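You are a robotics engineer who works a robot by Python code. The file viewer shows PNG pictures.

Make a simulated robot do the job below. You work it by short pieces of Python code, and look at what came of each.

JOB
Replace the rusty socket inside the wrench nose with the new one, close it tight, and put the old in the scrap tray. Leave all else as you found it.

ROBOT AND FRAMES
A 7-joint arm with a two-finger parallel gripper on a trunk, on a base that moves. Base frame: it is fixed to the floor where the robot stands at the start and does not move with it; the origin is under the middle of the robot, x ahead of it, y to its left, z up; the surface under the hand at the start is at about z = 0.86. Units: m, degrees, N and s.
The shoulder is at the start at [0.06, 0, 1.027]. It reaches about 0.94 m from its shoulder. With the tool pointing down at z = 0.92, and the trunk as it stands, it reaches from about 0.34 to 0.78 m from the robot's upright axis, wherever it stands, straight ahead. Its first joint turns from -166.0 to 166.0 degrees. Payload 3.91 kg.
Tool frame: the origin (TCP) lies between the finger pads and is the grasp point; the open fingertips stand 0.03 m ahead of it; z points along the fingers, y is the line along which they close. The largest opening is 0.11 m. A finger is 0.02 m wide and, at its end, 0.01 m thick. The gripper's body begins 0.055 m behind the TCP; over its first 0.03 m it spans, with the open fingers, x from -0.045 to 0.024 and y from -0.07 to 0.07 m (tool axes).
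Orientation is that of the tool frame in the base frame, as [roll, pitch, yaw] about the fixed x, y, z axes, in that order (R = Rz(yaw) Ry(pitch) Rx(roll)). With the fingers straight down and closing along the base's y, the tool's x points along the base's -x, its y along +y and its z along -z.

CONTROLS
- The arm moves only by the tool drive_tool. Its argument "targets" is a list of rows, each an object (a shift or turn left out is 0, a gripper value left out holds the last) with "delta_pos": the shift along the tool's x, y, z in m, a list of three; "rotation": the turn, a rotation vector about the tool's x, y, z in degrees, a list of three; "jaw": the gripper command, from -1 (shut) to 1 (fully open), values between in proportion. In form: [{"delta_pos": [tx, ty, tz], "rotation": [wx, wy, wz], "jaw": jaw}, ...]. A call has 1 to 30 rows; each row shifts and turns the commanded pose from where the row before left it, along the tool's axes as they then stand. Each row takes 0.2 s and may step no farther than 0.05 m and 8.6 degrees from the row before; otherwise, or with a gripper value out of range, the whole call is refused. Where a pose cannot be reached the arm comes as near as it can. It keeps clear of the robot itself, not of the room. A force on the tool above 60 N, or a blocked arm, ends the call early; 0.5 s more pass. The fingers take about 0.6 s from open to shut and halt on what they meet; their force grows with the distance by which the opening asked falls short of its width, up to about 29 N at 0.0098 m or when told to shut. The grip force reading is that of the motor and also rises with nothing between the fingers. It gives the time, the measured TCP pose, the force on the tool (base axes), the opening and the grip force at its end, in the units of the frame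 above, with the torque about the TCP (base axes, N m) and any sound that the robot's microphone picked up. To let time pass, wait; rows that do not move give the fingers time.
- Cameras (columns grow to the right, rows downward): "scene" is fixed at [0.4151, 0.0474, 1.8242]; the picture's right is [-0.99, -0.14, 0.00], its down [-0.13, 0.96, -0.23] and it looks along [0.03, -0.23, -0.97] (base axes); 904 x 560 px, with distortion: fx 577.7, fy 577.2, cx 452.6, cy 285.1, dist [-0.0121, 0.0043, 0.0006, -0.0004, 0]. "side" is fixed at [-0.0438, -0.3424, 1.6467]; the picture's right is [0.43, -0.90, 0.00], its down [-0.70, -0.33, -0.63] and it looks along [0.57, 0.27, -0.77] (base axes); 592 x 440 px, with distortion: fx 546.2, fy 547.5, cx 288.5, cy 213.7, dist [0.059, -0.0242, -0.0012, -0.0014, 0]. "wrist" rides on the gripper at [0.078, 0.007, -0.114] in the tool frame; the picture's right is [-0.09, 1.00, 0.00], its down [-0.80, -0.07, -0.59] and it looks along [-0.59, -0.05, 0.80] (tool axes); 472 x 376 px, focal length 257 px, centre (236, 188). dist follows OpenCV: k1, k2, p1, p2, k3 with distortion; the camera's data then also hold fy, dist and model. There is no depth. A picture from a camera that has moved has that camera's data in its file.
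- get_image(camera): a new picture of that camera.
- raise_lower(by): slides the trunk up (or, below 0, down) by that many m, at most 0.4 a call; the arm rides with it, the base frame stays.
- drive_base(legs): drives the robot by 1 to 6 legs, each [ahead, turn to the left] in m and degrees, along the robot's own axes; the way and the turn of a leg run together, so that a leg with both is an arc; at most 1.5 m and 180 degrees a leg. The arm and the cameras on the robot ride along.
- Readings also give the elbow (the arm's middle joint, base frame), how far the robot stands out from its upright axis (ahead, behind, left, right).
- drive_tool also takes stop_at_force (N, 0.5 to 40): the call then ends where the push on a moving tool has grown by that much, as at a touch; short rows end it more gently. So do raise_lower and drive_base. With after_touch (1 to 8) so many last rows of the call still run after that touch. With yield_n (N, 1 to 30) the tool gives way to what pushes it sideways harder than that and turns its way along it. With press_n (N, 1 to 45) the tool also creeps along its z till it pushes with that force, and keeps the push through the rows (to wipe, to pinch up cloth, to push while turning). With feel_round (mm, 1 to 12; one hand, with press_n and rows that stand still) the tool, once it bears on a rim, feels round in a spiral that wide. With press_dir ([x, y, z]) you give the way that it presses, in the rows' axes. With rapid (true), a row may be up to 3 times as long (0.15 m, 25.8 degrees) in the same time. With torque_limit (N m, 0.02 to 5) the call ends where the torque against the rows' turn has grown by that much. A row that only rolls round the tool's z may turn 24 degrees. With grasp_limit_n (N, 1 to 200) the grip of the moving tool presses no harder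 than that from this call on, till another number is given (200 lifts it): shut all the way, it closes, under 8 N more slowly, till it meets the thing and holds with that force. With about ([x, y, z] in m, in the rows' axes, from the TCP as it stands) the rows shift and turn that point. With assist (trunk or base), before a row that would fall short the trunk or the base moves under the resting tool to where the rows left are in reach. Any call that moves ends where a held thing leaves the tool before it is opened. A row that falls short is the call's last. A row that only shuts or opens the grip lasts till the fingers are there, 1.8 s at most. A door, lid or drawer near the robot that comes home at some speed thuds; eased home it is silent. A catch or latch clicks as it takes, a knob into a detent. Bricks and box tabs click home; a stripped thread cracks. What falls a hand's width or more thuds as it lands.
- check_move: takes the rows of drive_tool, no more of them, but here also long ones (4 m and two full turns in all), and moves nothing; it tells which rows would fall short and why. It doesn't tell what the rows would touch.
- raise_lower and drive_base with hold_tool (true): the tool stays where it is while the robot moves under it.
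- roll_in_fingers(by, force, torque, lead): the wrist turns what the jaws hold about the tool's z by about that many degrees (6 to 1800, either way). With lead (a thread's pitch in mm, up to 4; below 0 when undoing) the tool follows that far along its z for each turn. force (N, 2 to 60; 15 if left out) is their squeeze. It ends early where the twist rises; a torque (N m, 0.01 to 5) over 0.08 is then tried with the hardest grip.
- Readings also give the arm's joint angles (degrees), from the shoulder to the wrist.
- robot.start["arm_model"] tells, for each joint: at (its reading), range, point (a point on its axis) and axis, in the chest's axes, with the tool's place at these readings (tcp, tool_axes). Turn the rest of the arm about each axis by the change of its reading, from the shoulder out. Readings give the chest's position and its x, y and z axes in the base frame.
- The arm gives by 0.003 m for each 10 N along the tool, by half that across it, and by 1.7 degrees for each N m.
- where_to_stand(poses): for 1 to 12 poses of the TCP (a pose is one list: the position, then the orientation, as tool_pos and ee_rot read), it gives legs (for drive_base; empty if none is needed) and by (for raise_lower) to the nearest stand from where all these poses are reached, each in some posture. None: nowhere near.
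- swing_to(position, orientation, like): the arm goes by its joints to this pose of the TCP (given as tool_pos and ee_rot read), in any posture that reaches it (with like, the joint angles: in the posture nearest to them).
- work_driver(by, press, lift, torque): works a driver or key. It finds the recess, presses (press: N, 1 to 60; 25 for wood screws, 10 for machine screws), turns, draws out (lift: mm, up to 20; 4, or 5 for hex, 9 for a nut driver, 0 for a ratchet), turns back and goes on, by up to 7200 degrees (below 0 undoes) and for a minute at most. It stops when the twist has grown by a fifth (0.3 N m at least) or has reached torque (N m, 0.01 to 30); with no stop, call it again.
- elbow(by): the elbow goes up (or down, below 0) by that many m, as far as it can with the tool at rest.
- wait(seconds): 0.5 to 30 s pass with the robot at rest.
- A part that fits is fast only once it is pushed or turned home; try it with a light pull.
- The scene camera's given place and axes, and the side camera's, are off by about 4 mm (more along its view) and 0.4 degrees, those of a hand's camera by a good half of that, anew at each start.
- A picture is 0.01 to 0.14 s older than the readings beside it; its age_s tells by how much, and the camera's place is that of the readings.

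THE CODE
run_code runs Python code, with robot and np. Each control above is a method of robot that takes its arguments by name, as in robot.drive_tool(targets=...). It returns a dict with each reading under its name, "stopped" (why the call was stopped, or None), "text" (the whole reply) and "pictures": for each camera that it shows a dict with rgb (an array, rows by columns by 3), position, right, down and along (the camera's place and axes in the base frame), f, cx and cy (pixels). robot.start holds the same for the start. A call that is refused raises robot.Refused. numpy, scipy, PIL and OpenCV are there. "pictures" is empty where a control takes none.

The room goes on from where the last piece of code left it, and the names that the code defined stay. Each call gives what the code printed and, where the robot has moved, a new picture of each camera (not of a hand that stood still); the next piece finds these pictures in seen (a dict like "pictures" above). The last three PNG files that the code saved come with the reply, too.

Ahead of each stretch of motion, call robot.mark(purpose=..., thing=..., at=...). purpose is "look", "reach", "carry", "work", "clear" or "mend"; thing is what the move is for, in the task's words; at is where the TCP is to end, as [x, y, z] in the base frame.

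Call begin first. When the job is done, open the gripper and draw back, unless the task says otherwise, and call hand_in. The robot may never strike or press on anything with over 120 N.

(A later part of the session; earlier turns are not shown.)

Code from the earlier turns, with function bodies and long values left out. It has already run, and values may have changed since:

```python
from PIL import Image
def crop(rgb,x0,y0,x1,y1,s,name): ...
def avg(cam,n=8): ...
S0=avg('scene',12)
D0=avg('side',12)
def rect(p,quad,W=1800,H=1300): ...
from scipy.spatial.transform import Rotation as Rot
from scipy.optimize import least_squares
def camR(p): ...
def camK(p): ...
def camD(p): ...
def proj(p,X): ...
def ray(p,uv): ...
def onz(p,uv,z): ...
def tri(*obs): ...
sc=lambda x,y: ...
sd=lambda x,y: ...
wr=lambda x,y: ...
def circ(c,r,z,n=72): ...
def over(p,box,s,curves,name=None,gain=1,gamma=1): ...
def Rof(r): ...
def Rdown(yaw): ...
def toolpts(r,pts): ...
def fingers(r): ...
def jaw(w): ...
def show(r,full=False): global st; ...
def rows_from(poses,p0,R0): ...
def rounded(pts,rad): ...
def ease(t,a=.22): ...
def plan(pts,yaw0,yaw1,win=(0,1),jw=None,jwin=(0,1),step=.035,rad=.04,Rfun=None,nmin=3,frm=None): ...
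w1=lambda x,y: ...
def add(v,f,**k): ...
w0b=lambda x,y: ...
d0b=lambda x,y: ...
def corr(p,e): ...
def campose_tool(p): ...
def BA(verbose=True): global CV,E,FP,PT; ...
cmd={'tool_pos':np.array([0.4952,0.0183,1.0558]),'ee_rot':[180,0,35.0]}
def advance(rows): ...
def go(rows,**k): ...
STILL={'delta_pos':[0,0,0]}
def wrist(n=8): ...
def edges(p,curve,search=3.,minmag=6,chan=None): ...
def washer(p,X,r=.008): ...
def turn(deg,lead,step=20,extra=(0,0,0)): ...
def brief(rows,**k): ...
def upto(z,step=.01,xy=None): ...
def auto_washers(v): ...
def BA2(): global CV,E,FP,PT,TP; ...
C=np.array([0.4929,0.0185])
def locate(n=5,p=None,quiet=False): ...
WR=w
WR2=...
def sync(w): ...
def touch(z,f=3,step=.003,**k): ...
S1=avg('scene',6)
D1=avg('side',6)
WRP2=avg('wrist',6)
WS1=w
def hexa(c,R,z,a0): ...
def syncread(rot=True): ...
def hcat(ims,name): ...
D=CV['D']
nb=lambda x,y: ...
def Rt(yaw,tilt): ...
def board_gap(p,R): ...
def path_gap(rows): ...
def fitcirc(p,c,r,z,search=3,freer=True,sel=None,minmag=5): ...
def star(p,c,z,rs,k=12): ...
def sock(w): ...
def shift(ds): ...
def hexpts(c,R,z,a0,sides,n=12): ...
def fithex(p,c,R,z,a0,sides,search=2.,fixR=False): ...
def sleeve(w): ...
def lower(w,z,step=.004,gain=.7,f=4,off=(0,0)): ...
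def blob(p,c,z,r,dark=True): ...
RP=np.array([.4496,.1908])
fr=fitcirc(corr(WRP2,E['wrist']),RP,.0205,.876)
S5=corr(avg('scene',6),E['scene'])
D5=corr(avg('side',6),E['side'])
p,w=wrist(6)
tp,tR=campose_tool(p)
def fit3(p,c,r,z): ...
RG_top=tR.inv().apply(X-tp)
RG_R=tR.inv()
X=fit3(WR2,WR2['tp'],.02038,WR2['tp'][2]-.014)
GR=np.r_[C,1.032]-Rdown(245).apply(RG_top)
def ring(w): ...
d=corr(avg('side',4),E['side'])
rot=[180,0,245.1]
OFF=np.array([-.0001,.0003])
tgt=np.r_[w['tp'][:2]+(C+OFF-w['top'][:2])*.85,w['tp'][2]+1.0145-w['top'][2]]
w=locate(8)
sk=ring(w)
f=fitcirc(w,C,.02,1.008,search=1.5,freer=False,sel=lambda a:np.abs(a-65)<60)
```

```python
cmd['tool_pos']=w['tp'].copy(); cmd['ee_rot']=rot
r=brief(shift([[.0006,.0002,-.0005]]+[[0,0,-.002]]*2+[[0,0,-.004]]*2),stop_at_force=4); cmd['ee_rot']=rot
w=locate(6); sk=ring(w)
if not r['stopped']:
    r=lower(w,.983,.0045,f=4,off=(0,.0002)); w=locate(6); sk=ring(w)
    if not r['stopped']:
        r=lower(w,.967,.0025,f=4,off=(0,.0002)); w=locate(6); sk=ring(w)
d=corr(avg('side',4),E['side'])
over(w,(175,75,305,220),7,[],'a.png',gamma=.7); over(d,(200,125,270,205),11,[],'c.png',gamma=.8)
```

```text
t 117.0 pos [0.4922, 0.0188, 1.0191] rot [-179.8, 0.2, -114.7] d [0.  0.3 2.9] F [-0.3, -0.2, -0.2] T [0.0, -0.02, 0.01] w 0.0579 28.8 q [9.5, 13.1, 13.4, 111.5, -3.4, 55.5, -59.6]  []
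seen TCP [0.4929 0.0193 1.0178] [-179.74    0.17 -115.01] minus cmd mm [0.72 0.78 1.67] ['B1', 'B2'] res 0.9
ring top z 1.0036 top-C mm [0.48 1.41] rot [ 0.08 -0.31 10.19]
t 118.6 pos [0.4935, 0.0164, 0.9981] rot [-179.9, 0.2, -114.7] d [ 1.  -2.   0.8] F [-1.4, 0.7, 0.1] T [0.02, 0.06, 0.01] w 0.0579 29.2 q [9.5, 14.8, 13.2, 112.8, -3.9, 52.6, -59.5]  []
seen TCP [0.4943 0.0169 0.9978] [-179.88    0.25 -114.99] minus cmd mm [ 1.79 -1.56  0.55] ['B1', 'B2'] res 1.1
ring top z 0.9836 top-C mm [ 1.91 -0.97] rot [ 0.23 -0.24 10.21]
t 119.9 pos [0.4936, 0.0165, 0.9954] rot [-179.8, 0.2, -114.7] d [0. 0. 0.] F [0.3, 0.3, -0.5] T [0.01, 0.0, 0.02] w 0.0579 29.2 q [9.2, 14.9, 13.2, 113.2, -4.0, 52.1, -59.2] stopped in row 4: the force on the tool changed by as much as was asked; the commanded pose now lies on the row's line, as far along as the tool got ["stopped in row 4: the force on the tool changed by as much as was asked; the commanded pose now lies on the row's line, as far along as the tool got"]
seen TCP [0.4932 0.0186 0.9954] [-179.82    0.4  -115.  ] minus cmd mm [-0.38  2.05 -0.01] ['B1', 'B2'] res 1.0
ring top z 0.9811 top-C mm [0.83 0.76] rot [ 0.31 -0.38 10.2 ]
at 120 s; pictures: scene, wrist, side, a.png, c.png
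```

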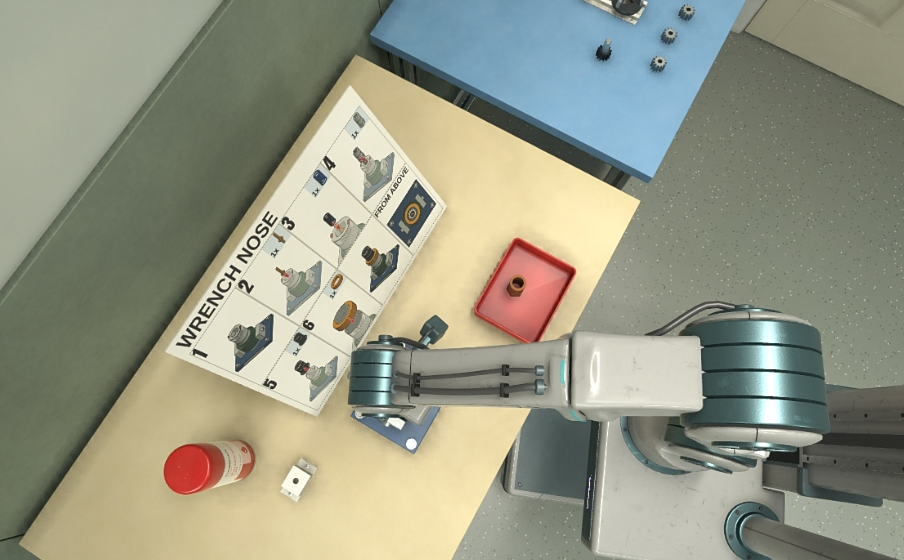

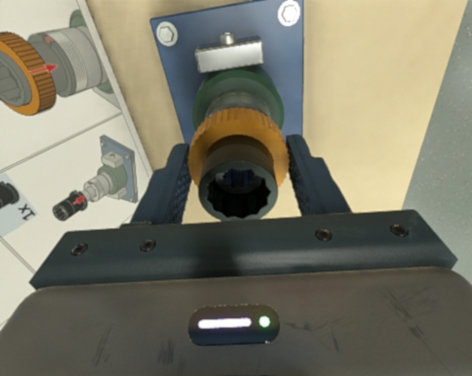

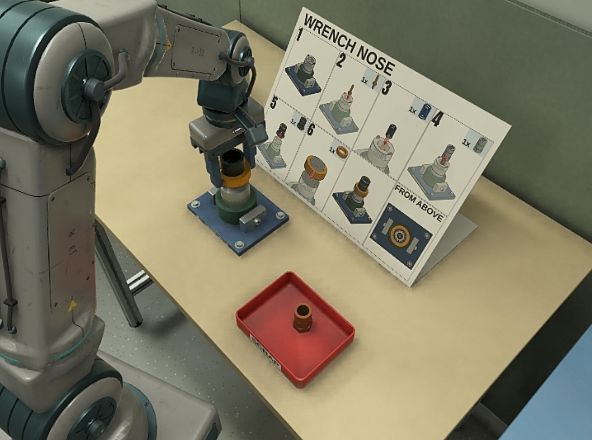

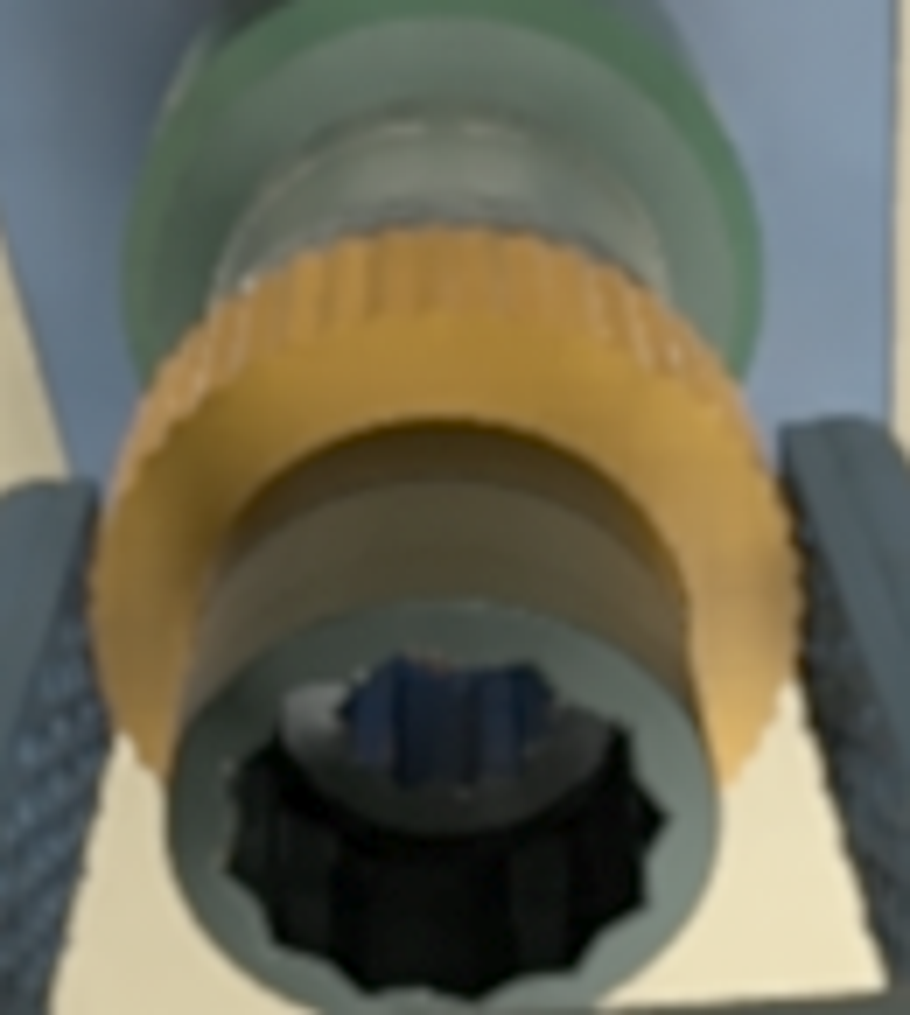

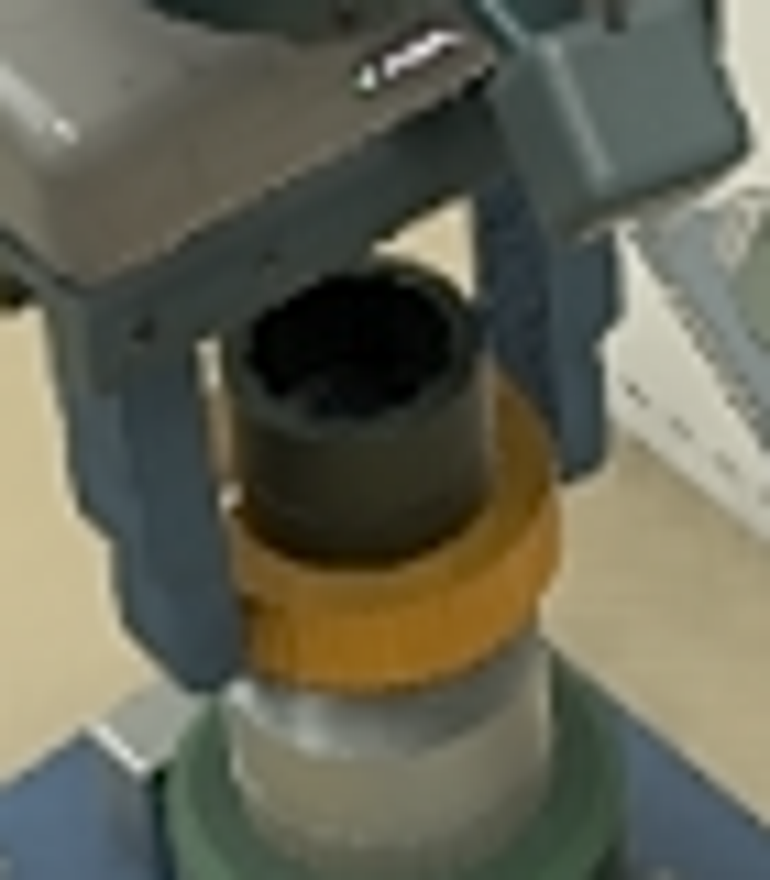

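```python
cmd['tool_pos']=w['tp'].copy(); cmd['ee_rot']=rot
r=brief(shift([[-.0008,-.0006,0],[0,0,-.001]]+[[0,0,-.0025]]*5),stop_at_force=4); cmd['ee_rot']=rot
w=locate(6); sk=ring(w)
print('ring top as found',fit3(CV['W2'],C,.02038,.9675) if False else TP['W2'][0][2]-.014,' when free',WR['tp'][2]-.0125)
d=corr(avg('side',4),E['side'])
over(w,(175,75,305,220),7,sk,'a.png',gamma=.7); over(d,(200,125,270,205),11,[],'c.png',gamma=.8)
```

```text
t 121.6 pos [0.4915, 0.0168, 0.9905] rot [-179.6, 0.3, -114.8] d [0. 0. 0.] F [2.7, -1.9, -1.0] T [-0.04, -0.08, 0.02] w 0.0579 28.8 q [9.2, 15.1, 13.2, 113.9, -4.2, 51.0, -59.1] stopped in row 6: the force on the tool changed by as much as was asked; the commanded pose now lies on the row's line, as far along as the tool got ["stopped in row 6: the force on the tool changed by as much as was asked; the commanded pose now lies on the row's line, as far along as the tool got"]
seen TCP [0.4923 0.018  0.9897] [-179.71    0.26 -114.9 ] minus cmd mm [ 0.78  1.22 -0.82] ['B1', 'B2'] res 0.5
ring top z 0.9754 top-C mm [-0.1   0.18] rot [ 0.13 -0.38 10.3 ]
ring top as found 0.9671657382598273  when free 0.9754573576795312
at 122 s; pictures: scene, wrist, side, a.png, c.png
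```

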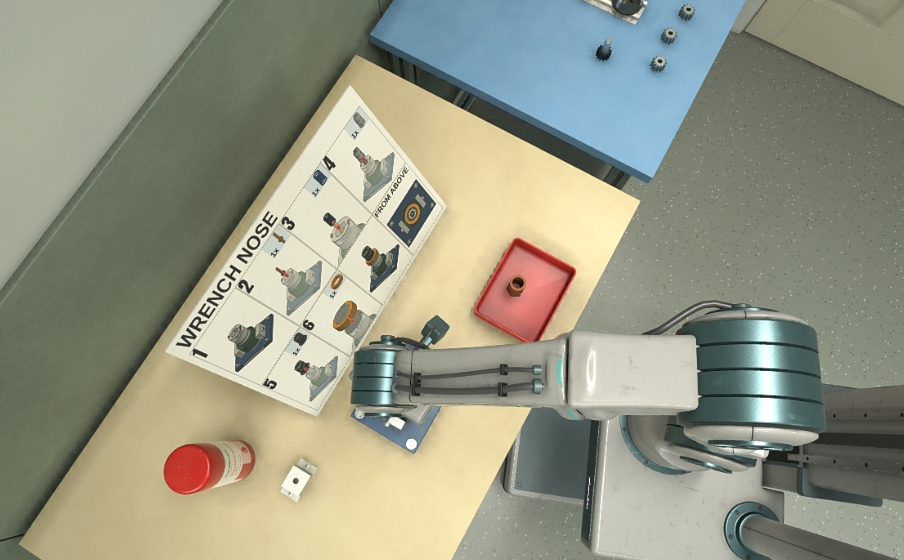

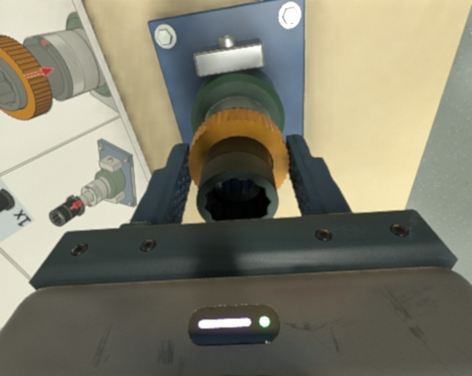

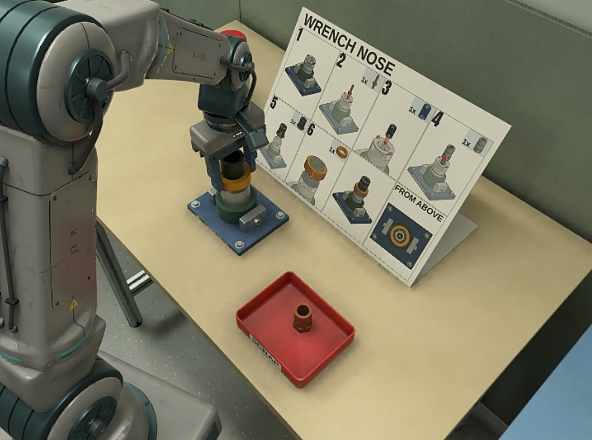

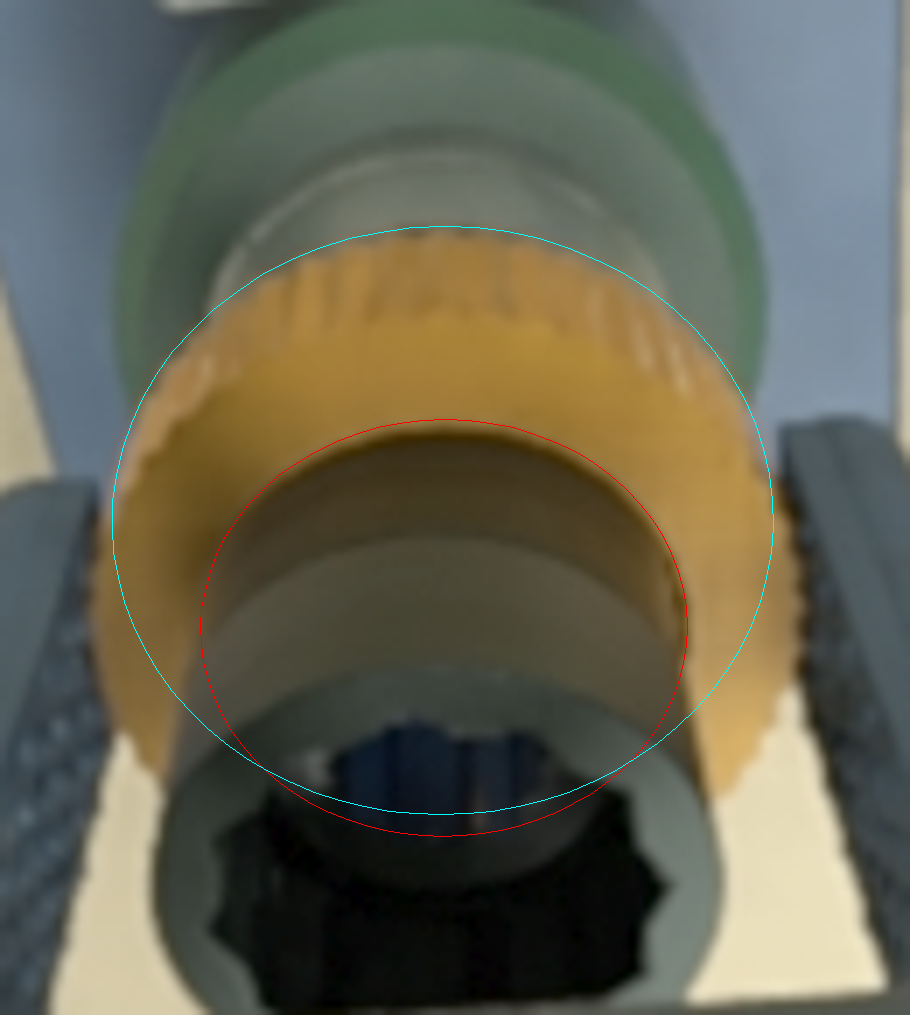

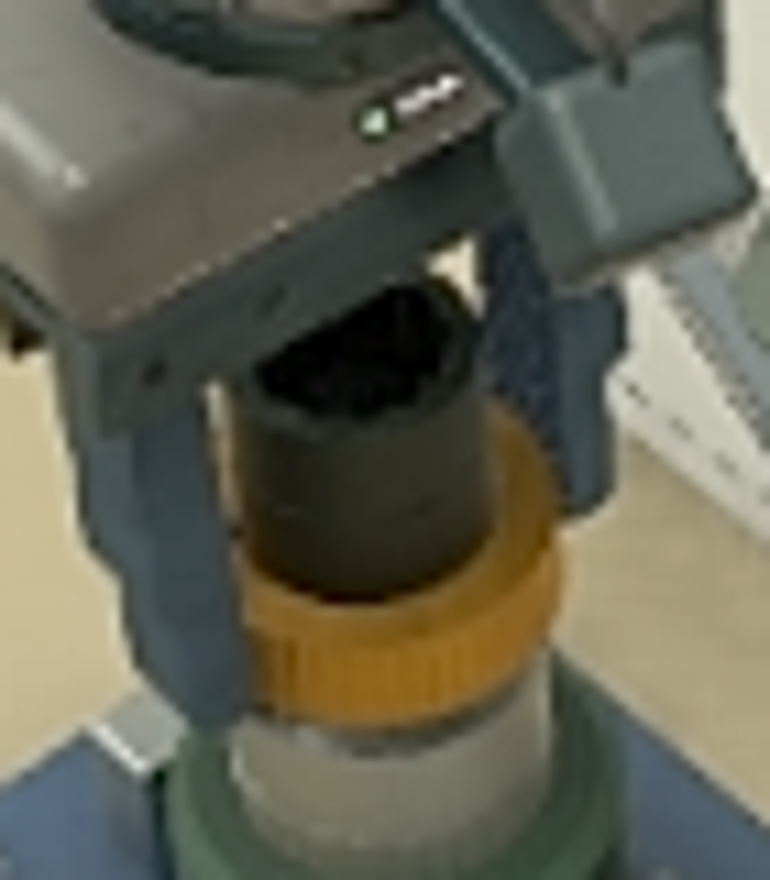

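```python
cmd['tool_pos']=w['tp'].copy(); cmd['ee_rot']=rot; done=0
def turn_about(deg,lead,ab,step=20,extra=(0,0,0),first=(0,0,0)):
    n=int(np.ceil(abs(deg)/step)); p0=np.array(cmd['tool_pos']);R0=Rof(cmd); a=p0+R0.apply(ab); poses=[]
    for i in range(1,n+1):
        R=R0*Rot.from_rotvec([0,0,deg*i/n],degrees=True)
        poses.append((a-R.apply(ab)+first+(np.array(extra)+[0,0,-lead*deg/360])*i/n,R,None))
    return rows_from(poses,p0,R0)
AB=[-.0008,-.0001,0]
robot.mark(purpose='work',thing='ring nut of the wrench nose',at=[*C,.982])
r=brief(shift([[.0004,-.0003,-.001]])+turn_about(100,.002,AB,step=15)+[STILL]*2,torque_limit=.35); cmdz=cmd['tool_pos'][2]
w=locate(5); sk=ring(w)
if not r['stopped'] and np.hypot(*r['mean force'][:2])<6:
    done=100; F=np.array(r['mean force'])
    r=brief(turn_about(110,.002,AB,step=22,extra=(F[0]*1e-4,F[1]*1e-4,0))+[STILL]*2,torque_limit=.35)
    w=locate(5); sk=ring(w)
    if not r['stopped']: done=210
print(done)
```

```text
t 123.8 pos [0.4909, 0.0179, 0.989] rot [-179.8, 0.3, 144.8] d [-1.6 -1.   0.9] F [2.35, 1.45, -0.34] T [-0.25, 0.01, 0.01] w 0.0579 28.8 q [-5.1, 15.0, -3.0, 113.8, 0.6, 51.0, 37.2]  []
seen TCP [0.4921 0.0189 0.9883] [-179.89    0.33  144.52] minus cmd mm [-0.44 -0.07  0.15] ['B2', 'B3', 'B4'] res 1.6
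ring top z 0.974 top-C mm [-0.22 -0.23] rot [  0.3   -0.28 -90.27]
t 125.3 pos [0.4941, 0.0184, 0.9868] rot [-180.0, -0.3, 35.1] d [ 0.  -0.5 -0.7] F [0.97, 1.72, 0.0] T [0.01, -0.02, 0.05] w 0.0579 28.4 q [-20.2, 16.2, -21.0, 113.6, 7.6, 51.3, 140.2]  []
seen TCP [0.4934 0.0189 0.9876] [-179.97   -0.28   35.03] minus cmd mm [-0.68 -0.07  0.14] ['B1', 'B3'] res 0.8
ring top z 0.9734 top-C mm [-0.15  0.06] rot [ -0.16   0.14 160.23]
210
at 125 s; pictures: scene, wrist, side
```

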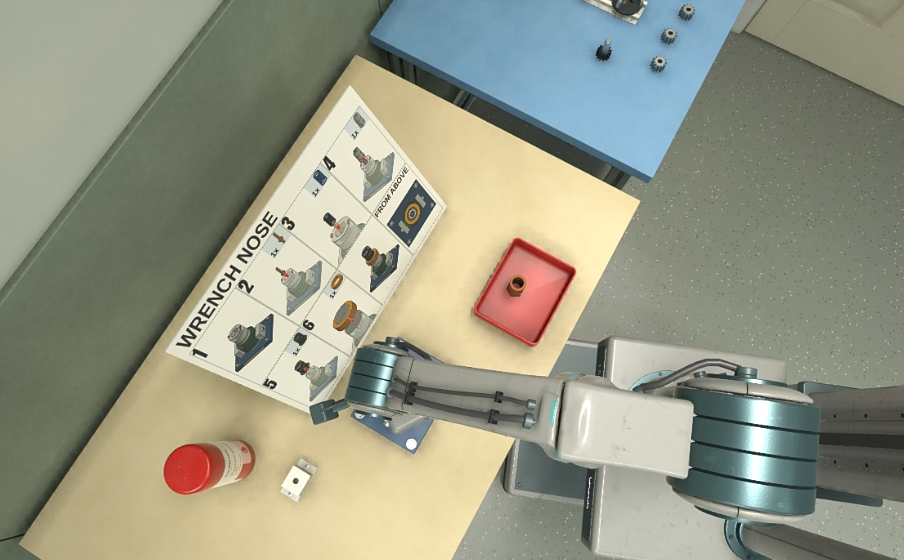

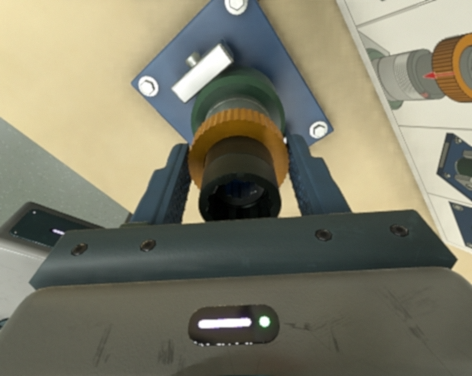

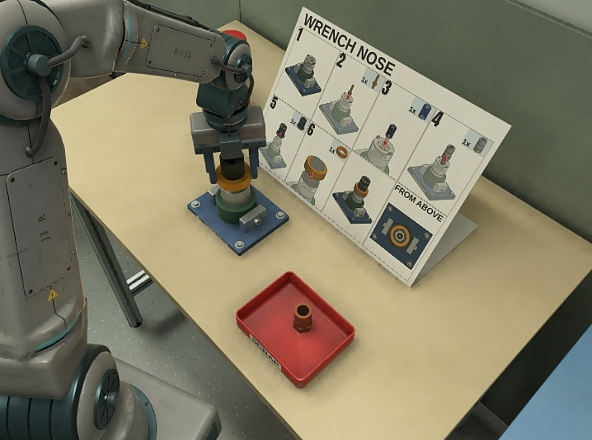

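```python
def zfit(p,r,z0,half=40,search=3):
    az=np.degrees(np.arctan2(*(p['position'][:2]-C)[::-1])); z=z0
    for it in range(3):
        i,q,n=edges(p,circ(C,r,z,144),search if it==0 else 1.5,2); m=np.abs((i*2.5-az+180)%360-180)<half; i,q,n=i[m],q[m],n[m]
        z=least_squares(lambda x:np.sum((proj(p,circ(C,r,x[0],144))[i]-q)*n,1),[z],x_scale=.001,loss='soft_l1',f_scale=.2).x[0]
    return round(z,4)
for v,un in (('W2',0),('W3',90),('W4',330),('W7',615),('W9',805),('W10',910)): print(v,un,zfit(CV[v],.0204,.968+un/360*.002))
print('free',zfit(WR,.0204,.975),'now',zfit(w,.0204,.9735))
def ringz_side(p):
    x0,y0,x1,y1=215,160,255,200; a=p['rgbf'][y0:y1,x0:x1]; m=np.clip(((a[...,0]-a[...,2])/(a.sum(2)+30)-.2)/.15,0,1)[:,13:27]; m[:14]=0
    return round(float((m*np.arange(y0,y1)[:,None]).sum()/m.sum()),2)
print(ringz_side(D0),ringz_side(d),ringz_side(avg('side',4)),'px per mm',(proj(D,[*C,.96])-proj(D,[*C,.961]))[0])
```

```text
W2 0 0.9693
W3 90 0.97
W4 330 0.971
W7 615 0.9722
W9 805 0.974
W10 910 0.9741
free 0.9764 now 0.9744
186.32 183.68 184.07 px per mm [0.0475 0.4027]
at 125 s; pictures: none, as the robot has not moved
```

```python
def stroke(deg,back,w,first=False):
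    global done
    e=(C-w['tp'][:2])*(1 if first else .6); cmd['tool_pos']=w['tp'].copy()
    r=brief([{'jaw':jaw(.07)}]+turn(-back,0,23.5,extra=(*e,0))+[{'jaw':-1}]+[STILL]*2)
    F=np.array(r['mean force']); w=locate(4); ab=w['tR'].inv().apply(np.r_[C,w['tp'][2]-.022]-w['tp']); print('axis in tool',ab*1e3)
    r=brief(turn_about(deg,.002,[ab[0]*.8,0,0],step=22,first=(F[0]*1e-4,F[1]*1e-4,0))+[STILL]*2,torque_limit=.4)
    if not r['stopped']: done+=deg
    w=locate(5); print('done',done,'ring z',zfit(w,.0204,.9693+(1110-done)/360*.002))
    return r,w
r,w=stroke(315,315,w,True)
if not r['stopped'] and abs(r['mean force'][2])<3: r,w=stroke(315,315,w)
```

```text
t 129.9 pos [0.4929, 0.0171, 0.9897] rot [-180.0, 0.0, -10.0] d [ 0.  -1.4  2.1] F [0.09, 0.35, 0.14] T [0.05, -0.02, 0.0] w 0.0571 28.9 q [24.2, 17.3, 31.1, 113.6, -11.3, 52.0, -157.3]  []
seen TCP [0.4922 0.0188 0.9883] [179.94  -0.09 -10.19] minus cmd mm [-0.69  0.3   0.64] ['B1', 'B3', 'B4'] res 4.2
axis in tool [ 0.7015  0.1526 22.0013]
t 133.6 pos [0.4914, 0.0173, 0.987] rot [179.9, -0.2, 34.7] d [-1.6 -0.8  1.1] F [-1.29, 2.74, 0.44] T [-0.03, 0.0, 0.04] w 0.0566 28.7 q [-21.1, 16.3, -22.0, 113.8, 7.9, 51.1, 140.2]  []
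seen TCP [0.492  0.0176 0.9865] [179.99  -0.37  34.66] minus cmd mm [-0.97 -0.51  0.59] ['B1', 'B3'] res 1.2
done 525 ring z 0.9732
t 138.1 pos [0.4931, 0.0166, 0.9872] rot [179.9, -0.1, -9.9] d [ 0.5 -1.5  0.7] F [0.29, -0.09, 0.24] T [0.05, -0.01, -0.01] w 0.058 28.7 q [23.8, 17.5, 30.7, 113.6, -11.5, 51.7, -157.2]  []
seen TCP [0.4933 0.0184 0.9867] [179.88  -0.23  -9.97] minus cmd mm [0.71 0.3  0.18] ['B1', 'B3', 'B4'] res 1.0
axis in tool [-0.4574 -0.0429 21.9983]
t 141.7 pos [0.4926, 0.0174, 0.9846] rot [180.0, -0.1, 34.9] d [ 0.1 -1.  -0.1] F [2.01, 2.05, -0.3] T [-0.04, -0.05, 0.05] w 0.058 28.9 q [-21.6, 16.6, -22.5, 113.7, 8.2, 51.1, 139.8]  []
seen TCP [0.4933 0.0186 0.985 ] [179.99  -0.11  34.84] minus cmd mm [0.81 0.23 0.28] ['B1', 'B3'] res 0.9
done 840 ring z 0.9707
at 142 s; pictures: scene, wrist, side
```

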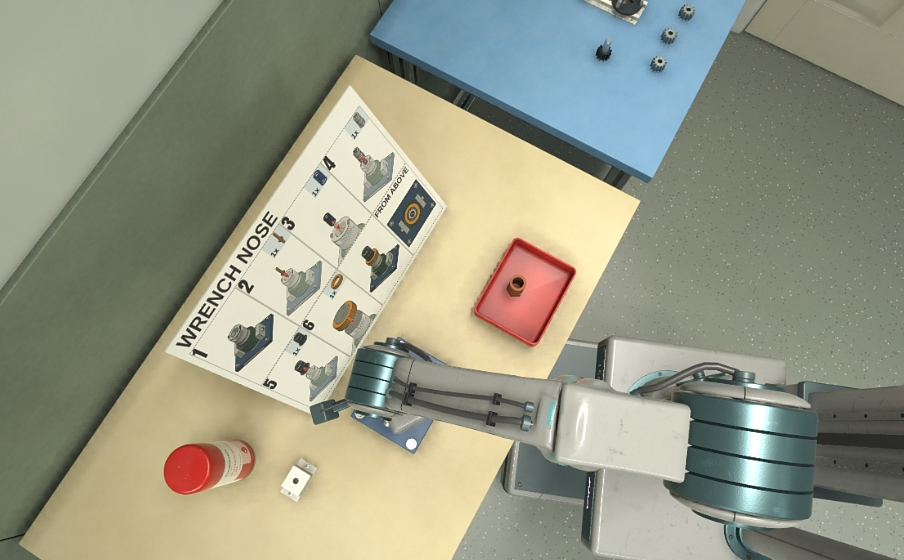

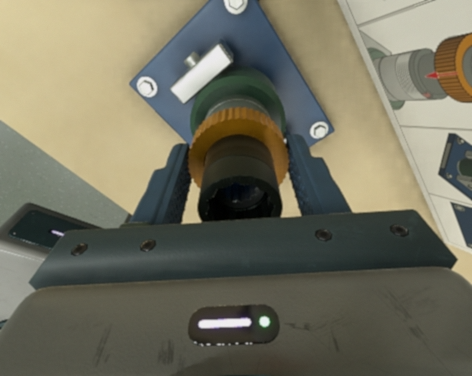

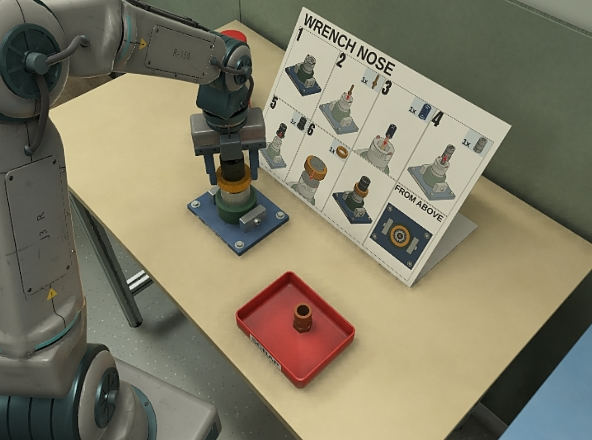

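```python
e=(C-w['tp'][:2])*.5; cmd['tool_pos']=w['tp'].copy()
r=brief([{'jaw':jaw(.07)}]+turn(-320,0,23.5,extra=(e[0]+.0002,e[1]+.0002,-.001))+[{'jaw':-1}]+[STILL]*2)
F=np.array(r['mean force']); w=locate(4); ab=w['tR'].inv().apply(np.r_[C,w['tp'][2]-.022]-w['tp']); AB=[ab[0]*.8,0,0]; print(ab*1e3)
r=brief(turn_about(200,.002,AB,step=22,first=(F[0]*1e-4,F[1]*1e-4,0)),torque_limit=.3)
if not r['stopped']:
    r=brief(turn_about(115,.002,AB,step=5),torque_limit=.3)
w=locate(5); print('done',done+(355-r['ee_rot'][2]%360),'ring z',zfit(w,.0204,.9693))
```

```text
t 146.3 pos [0.4922, 0.018, 0.9844] rot [-179.9, -0.4, -4.7] d [-1.1 -0.8  0.4] F [0.06, -0.35, 0.46] T [0.2, -0.01, 0.01] w 0.057 29.6 q [24.8, 17.8, 31.9, 114.0, -11.9, 51.0, -161.9]  []
seen TCP [0.4928 0.0189 0.9835] [179.91  -0.38  -4.8 ] minus cmd mm [-0.51  0.09 -0.57] ['B1', 'B3', 'B4'] res 1.2
[-0.0237  0.3097 22.0009]
t 148.8 pos [0.4926, 0.0171, 0.9827] rot [179.9, 0.2, 154.9] d [-0.7 -1.6 -0.2] F [-3.2, 3.2, 0.2] T [-0.06, 0.0, 0.03] w 0.0568 28.0 q [-4.9, 15.8, -3.1, 113.9, 1.0, 50.3, 26.4]  []
t 152.1 pos [0.4926, 0.0174, 0.9825] rot [179.9, 0.3, 88.7] d [0. 0. 0.] F [1.7, 0.3, 1.1] T [-0.04, 0.6, -0.32] w 0.0565 27.7 q [-14.7, 16.2, -14.2, 114.0, 4.7, 50.3, 89.4] stopped in row 15: the torque grew by the amount asked; the commanded pose is now the measured one ['stopped in row 15: the torque grew by the amount asked; the commanded pose is now the measured one']
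seen TCP [0.4928 0.0182 0.982 ] [179.92   0.26  88.48] minus cmd mm [ 0.22  0.83 -0.47] ['B3', 'B4'] res 0.7
done 1106.3 ring z 0.9694
at 152 s; pictures: scene, wrist, side
```

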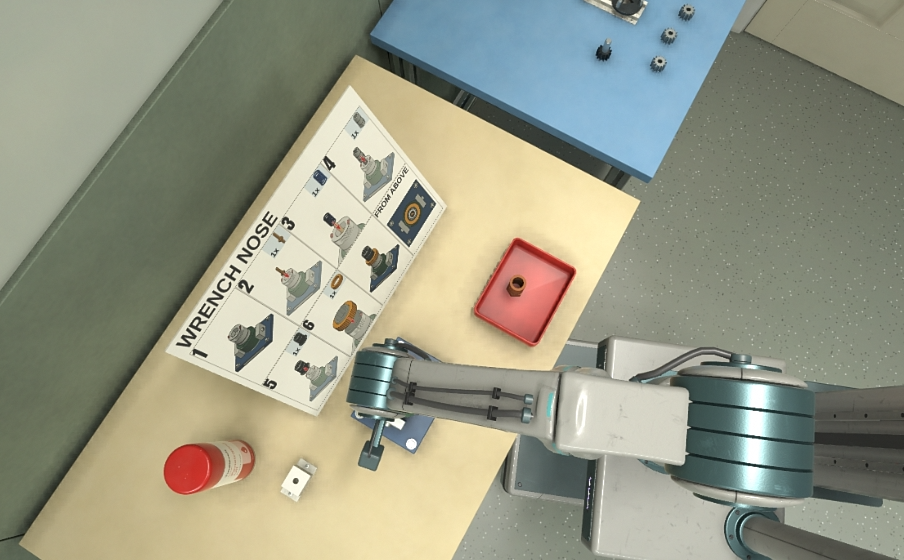

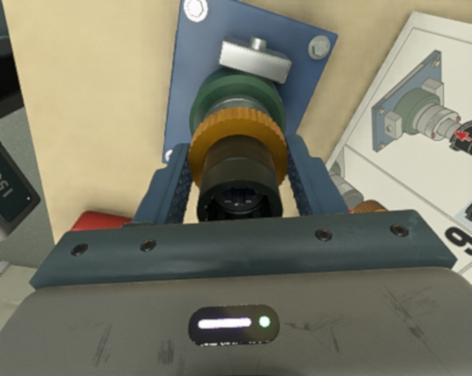

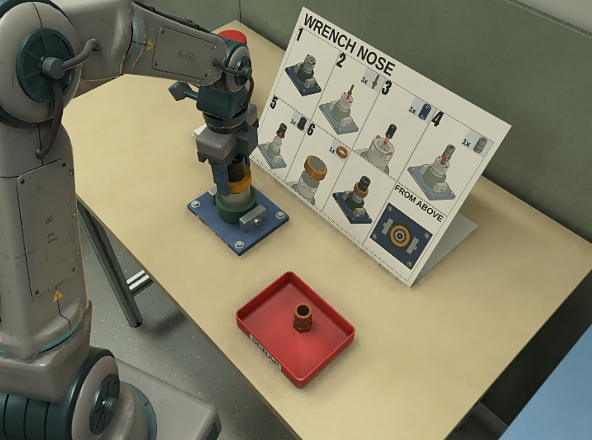

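```python
for i in range(5):
    r=brief([{'rotation':[0,0,1.0]}]*2,torque_limit=1.3)
    if r['stopped'] or r['torque'][2]>.75: break
w=locate(5); print('done',done+(355-r['ee_rot'][2]%360),'ring z',zfit(w,.0204,.9693))
```

```text
t 152.8 pos [0.4927, 0.0174, 0.9824] rot [179.8, 0.3, 88.0] d [ 0.1  0.  -0.1] F [-1.2, -0.2, 0.8] T [-0.01, -0.28, 0.4] w 0.0565 27.6 q [-14.8, 16.2, -14.3, 114.0, 4.7, 50.4, 90.0]  []
t 153.4 pos [0.4927, 0.0174, 0.9824] rot [179.9, 0.2, 86.3] d [ 0.1  0.  -0.1] F [-0.7, -1.7, -0.8] T [-0.13, -0.21, 0.52] w 0.0565 28.4 q [-15.1, 16.2, -14.6, 114.0, 4.8, 50.4, 91.8]  []
t 154.1 pos [0.4927, 0.0176, 0.9824] rot [179.9, 0.4, 84.2] d [ 0.1  0.2 -0.1] F [-0.3, -1.4, 0.4] T [0.01, 0.0, 0.66] w 0.0565 27.8 q [-15.4, 16.2, -15.0, 113.9, 4.9, 50.4, 93.5]  []
t 154.8 pos [0.4927, 0.0175, 0.9824] rot [179.9, 0.4, 82.5] d [ 0.1  0.1 -0.1] F [-0.9, -0.7, -0.2] T [-0.06, -0.02, 0.79] w 0.0565 27.8 q [-15.6, 16.3, -15.3, 113.9, 5.0, 50.4, 95.2]  []
seen TCP [0.4927 0.0183 0.982 ] [179.94   0.3   82.33] minus cmd mm [ 0.14  0.95 -0.45] ['B3', 'B4'] res 1.4
done 1112.5 ring z 0.9696
at 155 s; pictures: scene, wrist, side
```

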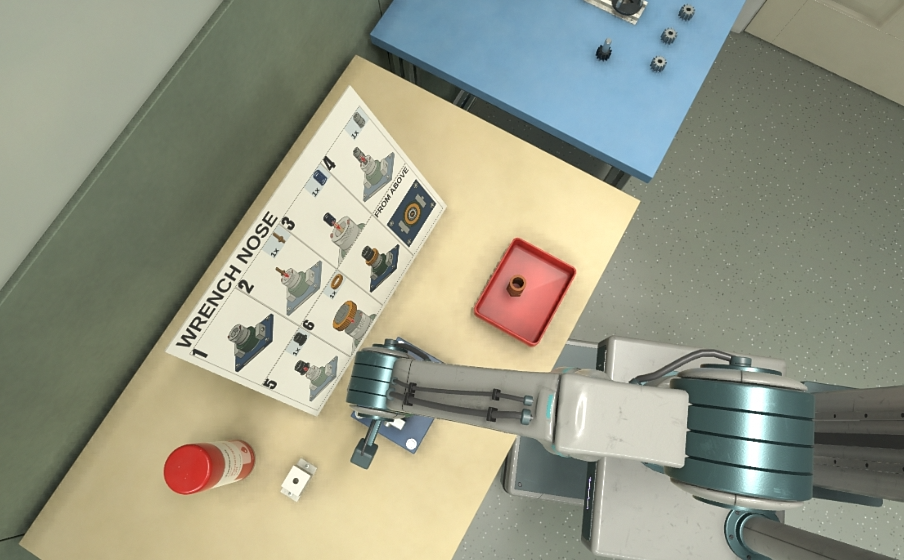

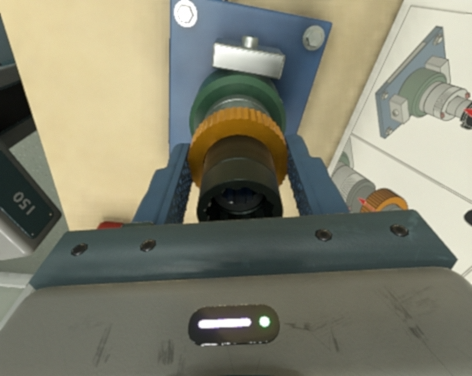

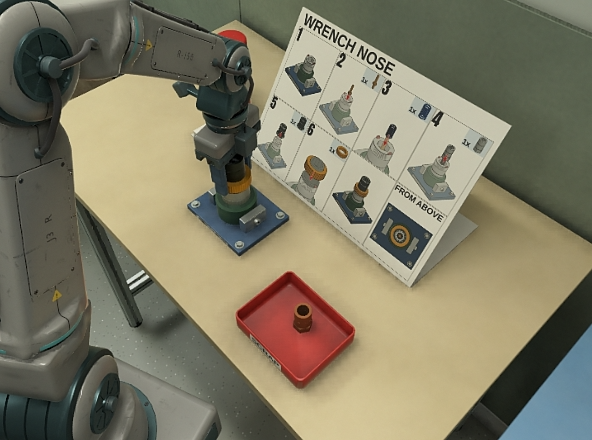

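```python
robot.mark(purpose='clear',thing='wrench nose',at=[0.38,0.06,1.16])
r=brief([{'jaw':jaw(.085)}])
cmd['tool_pos']=w['tp'].copy(); y0=cmd['ee_rot'][2]
r=brief(plan([[*C,1.12],[0.38,0.06,1.16]],y0,y0,rad=.05,frm=cmd,step=.04,jw=(.085,.11),jwin=(.1,.6)))
S6=avg('scene',6); D6=avg('side',6)
hcat([over(D0,(195,135,275,235),8,[],gamma=.8),over(D6,(195,135,275,235),8,[],gamma=.8)],'h4.png')
hcat([over(S0,(365,355,440,430),9,[]),over(S6,(365,355,440,430),9,[])],'h5.png')
Image.fromarray(np.clip(np.abs(S6['rgbf']-S0['rgbf'])*3,0,255).astype(np.uint8)).save('diff.png')
print(ringz_side(D0),ringz_side(D6))
```

```text
t 155.3 pos [0.4924, 0.0184, 0.983] rot [179.9, 0.4, 81.1] d [-0.2  1.   0.5] F [-0.14, -0.22, 0.4] T [0.02, 0.01, 0.02] w 0.0846 0.1 q [-15.8, 16.2, -15.5, 114.1, 5.1, 50.4, 96.5]  []
t 157.6 pos [0.3767, 0.0595, 1.16] rot [179.7, 0.1, 81.0] d [-3.3 -0.5  0. ] F [0.1, 0.3, 0.1] T [0.03, 0.01, -0.01] w 0.1086 0.2 q [-21.8, -10.1, -9.7, 113.0, -1.9, 76.8, 111.7]  []
186.32 186.34
at 158 s; pictures: scene, wrist, side, h4.png, h5.png, diff.png
```

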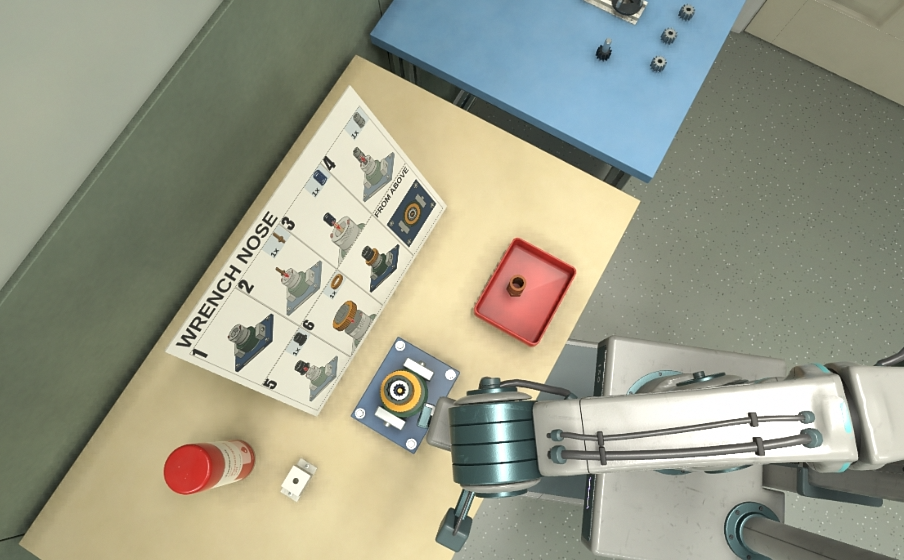

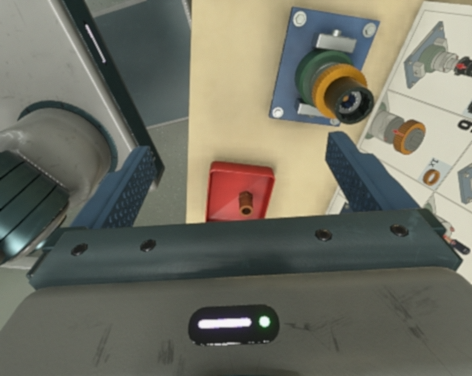

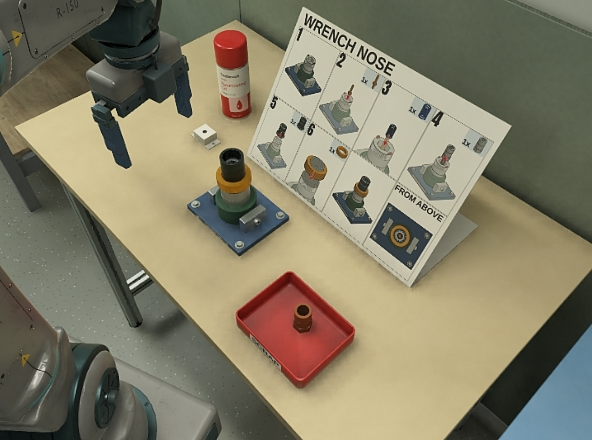

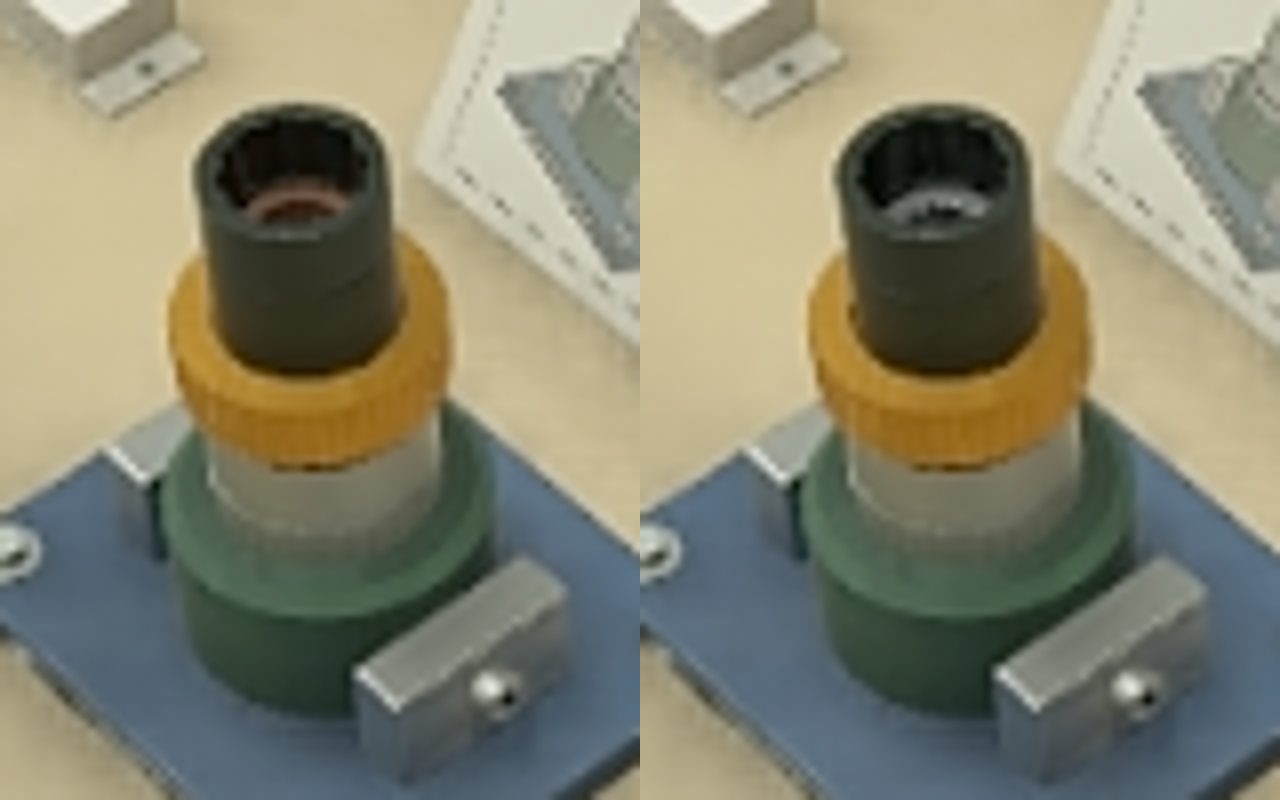

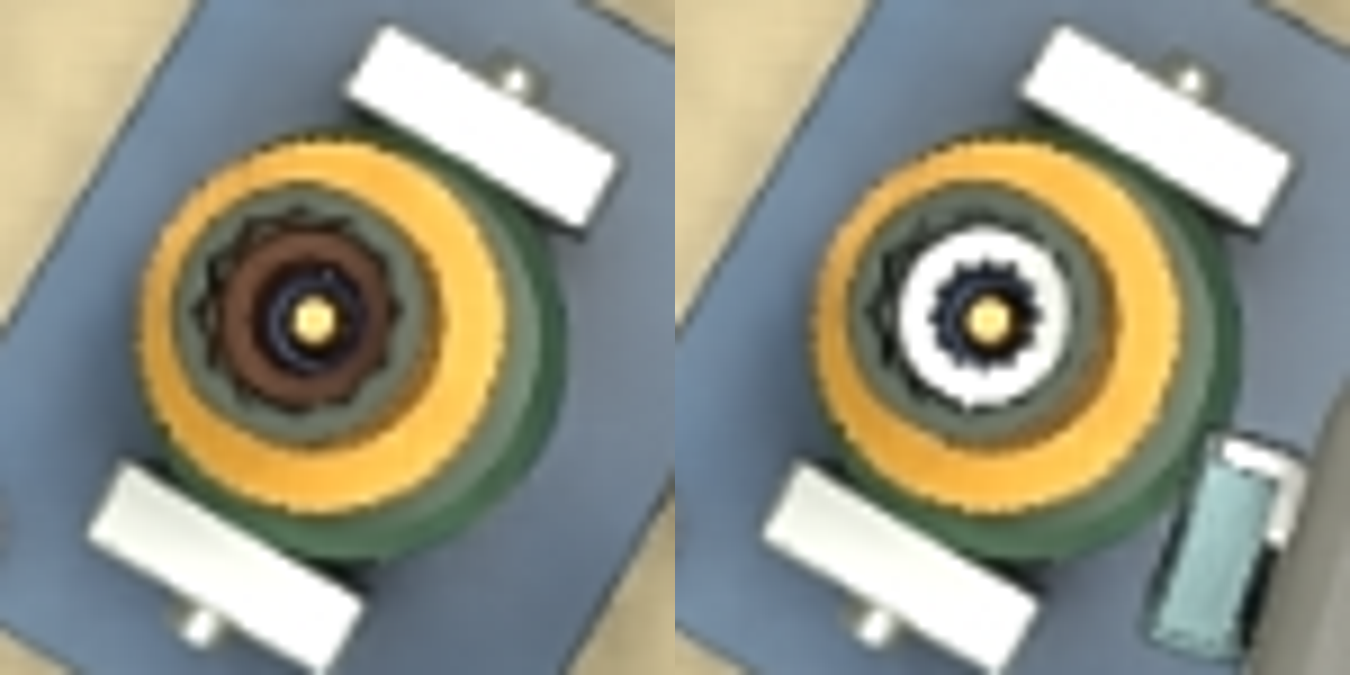

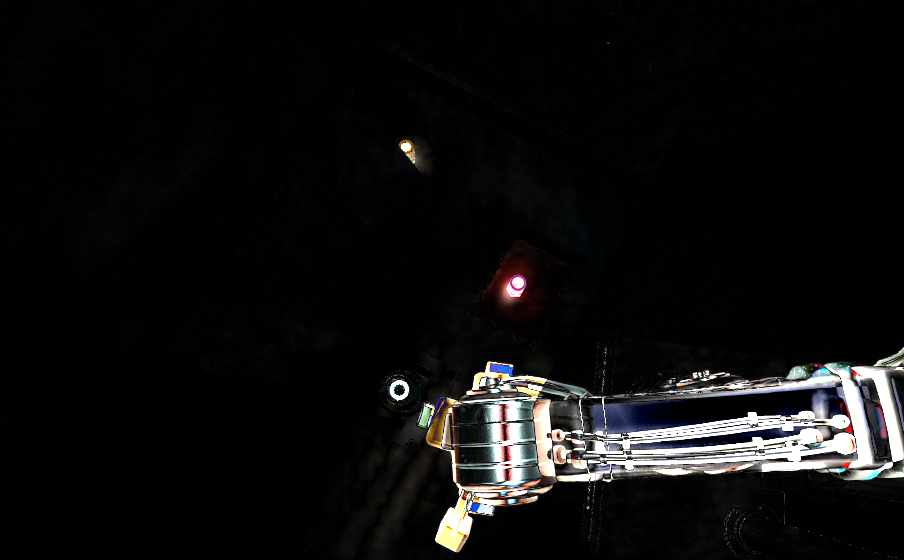

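Request:
hand_in()

```text
Handed in.
```

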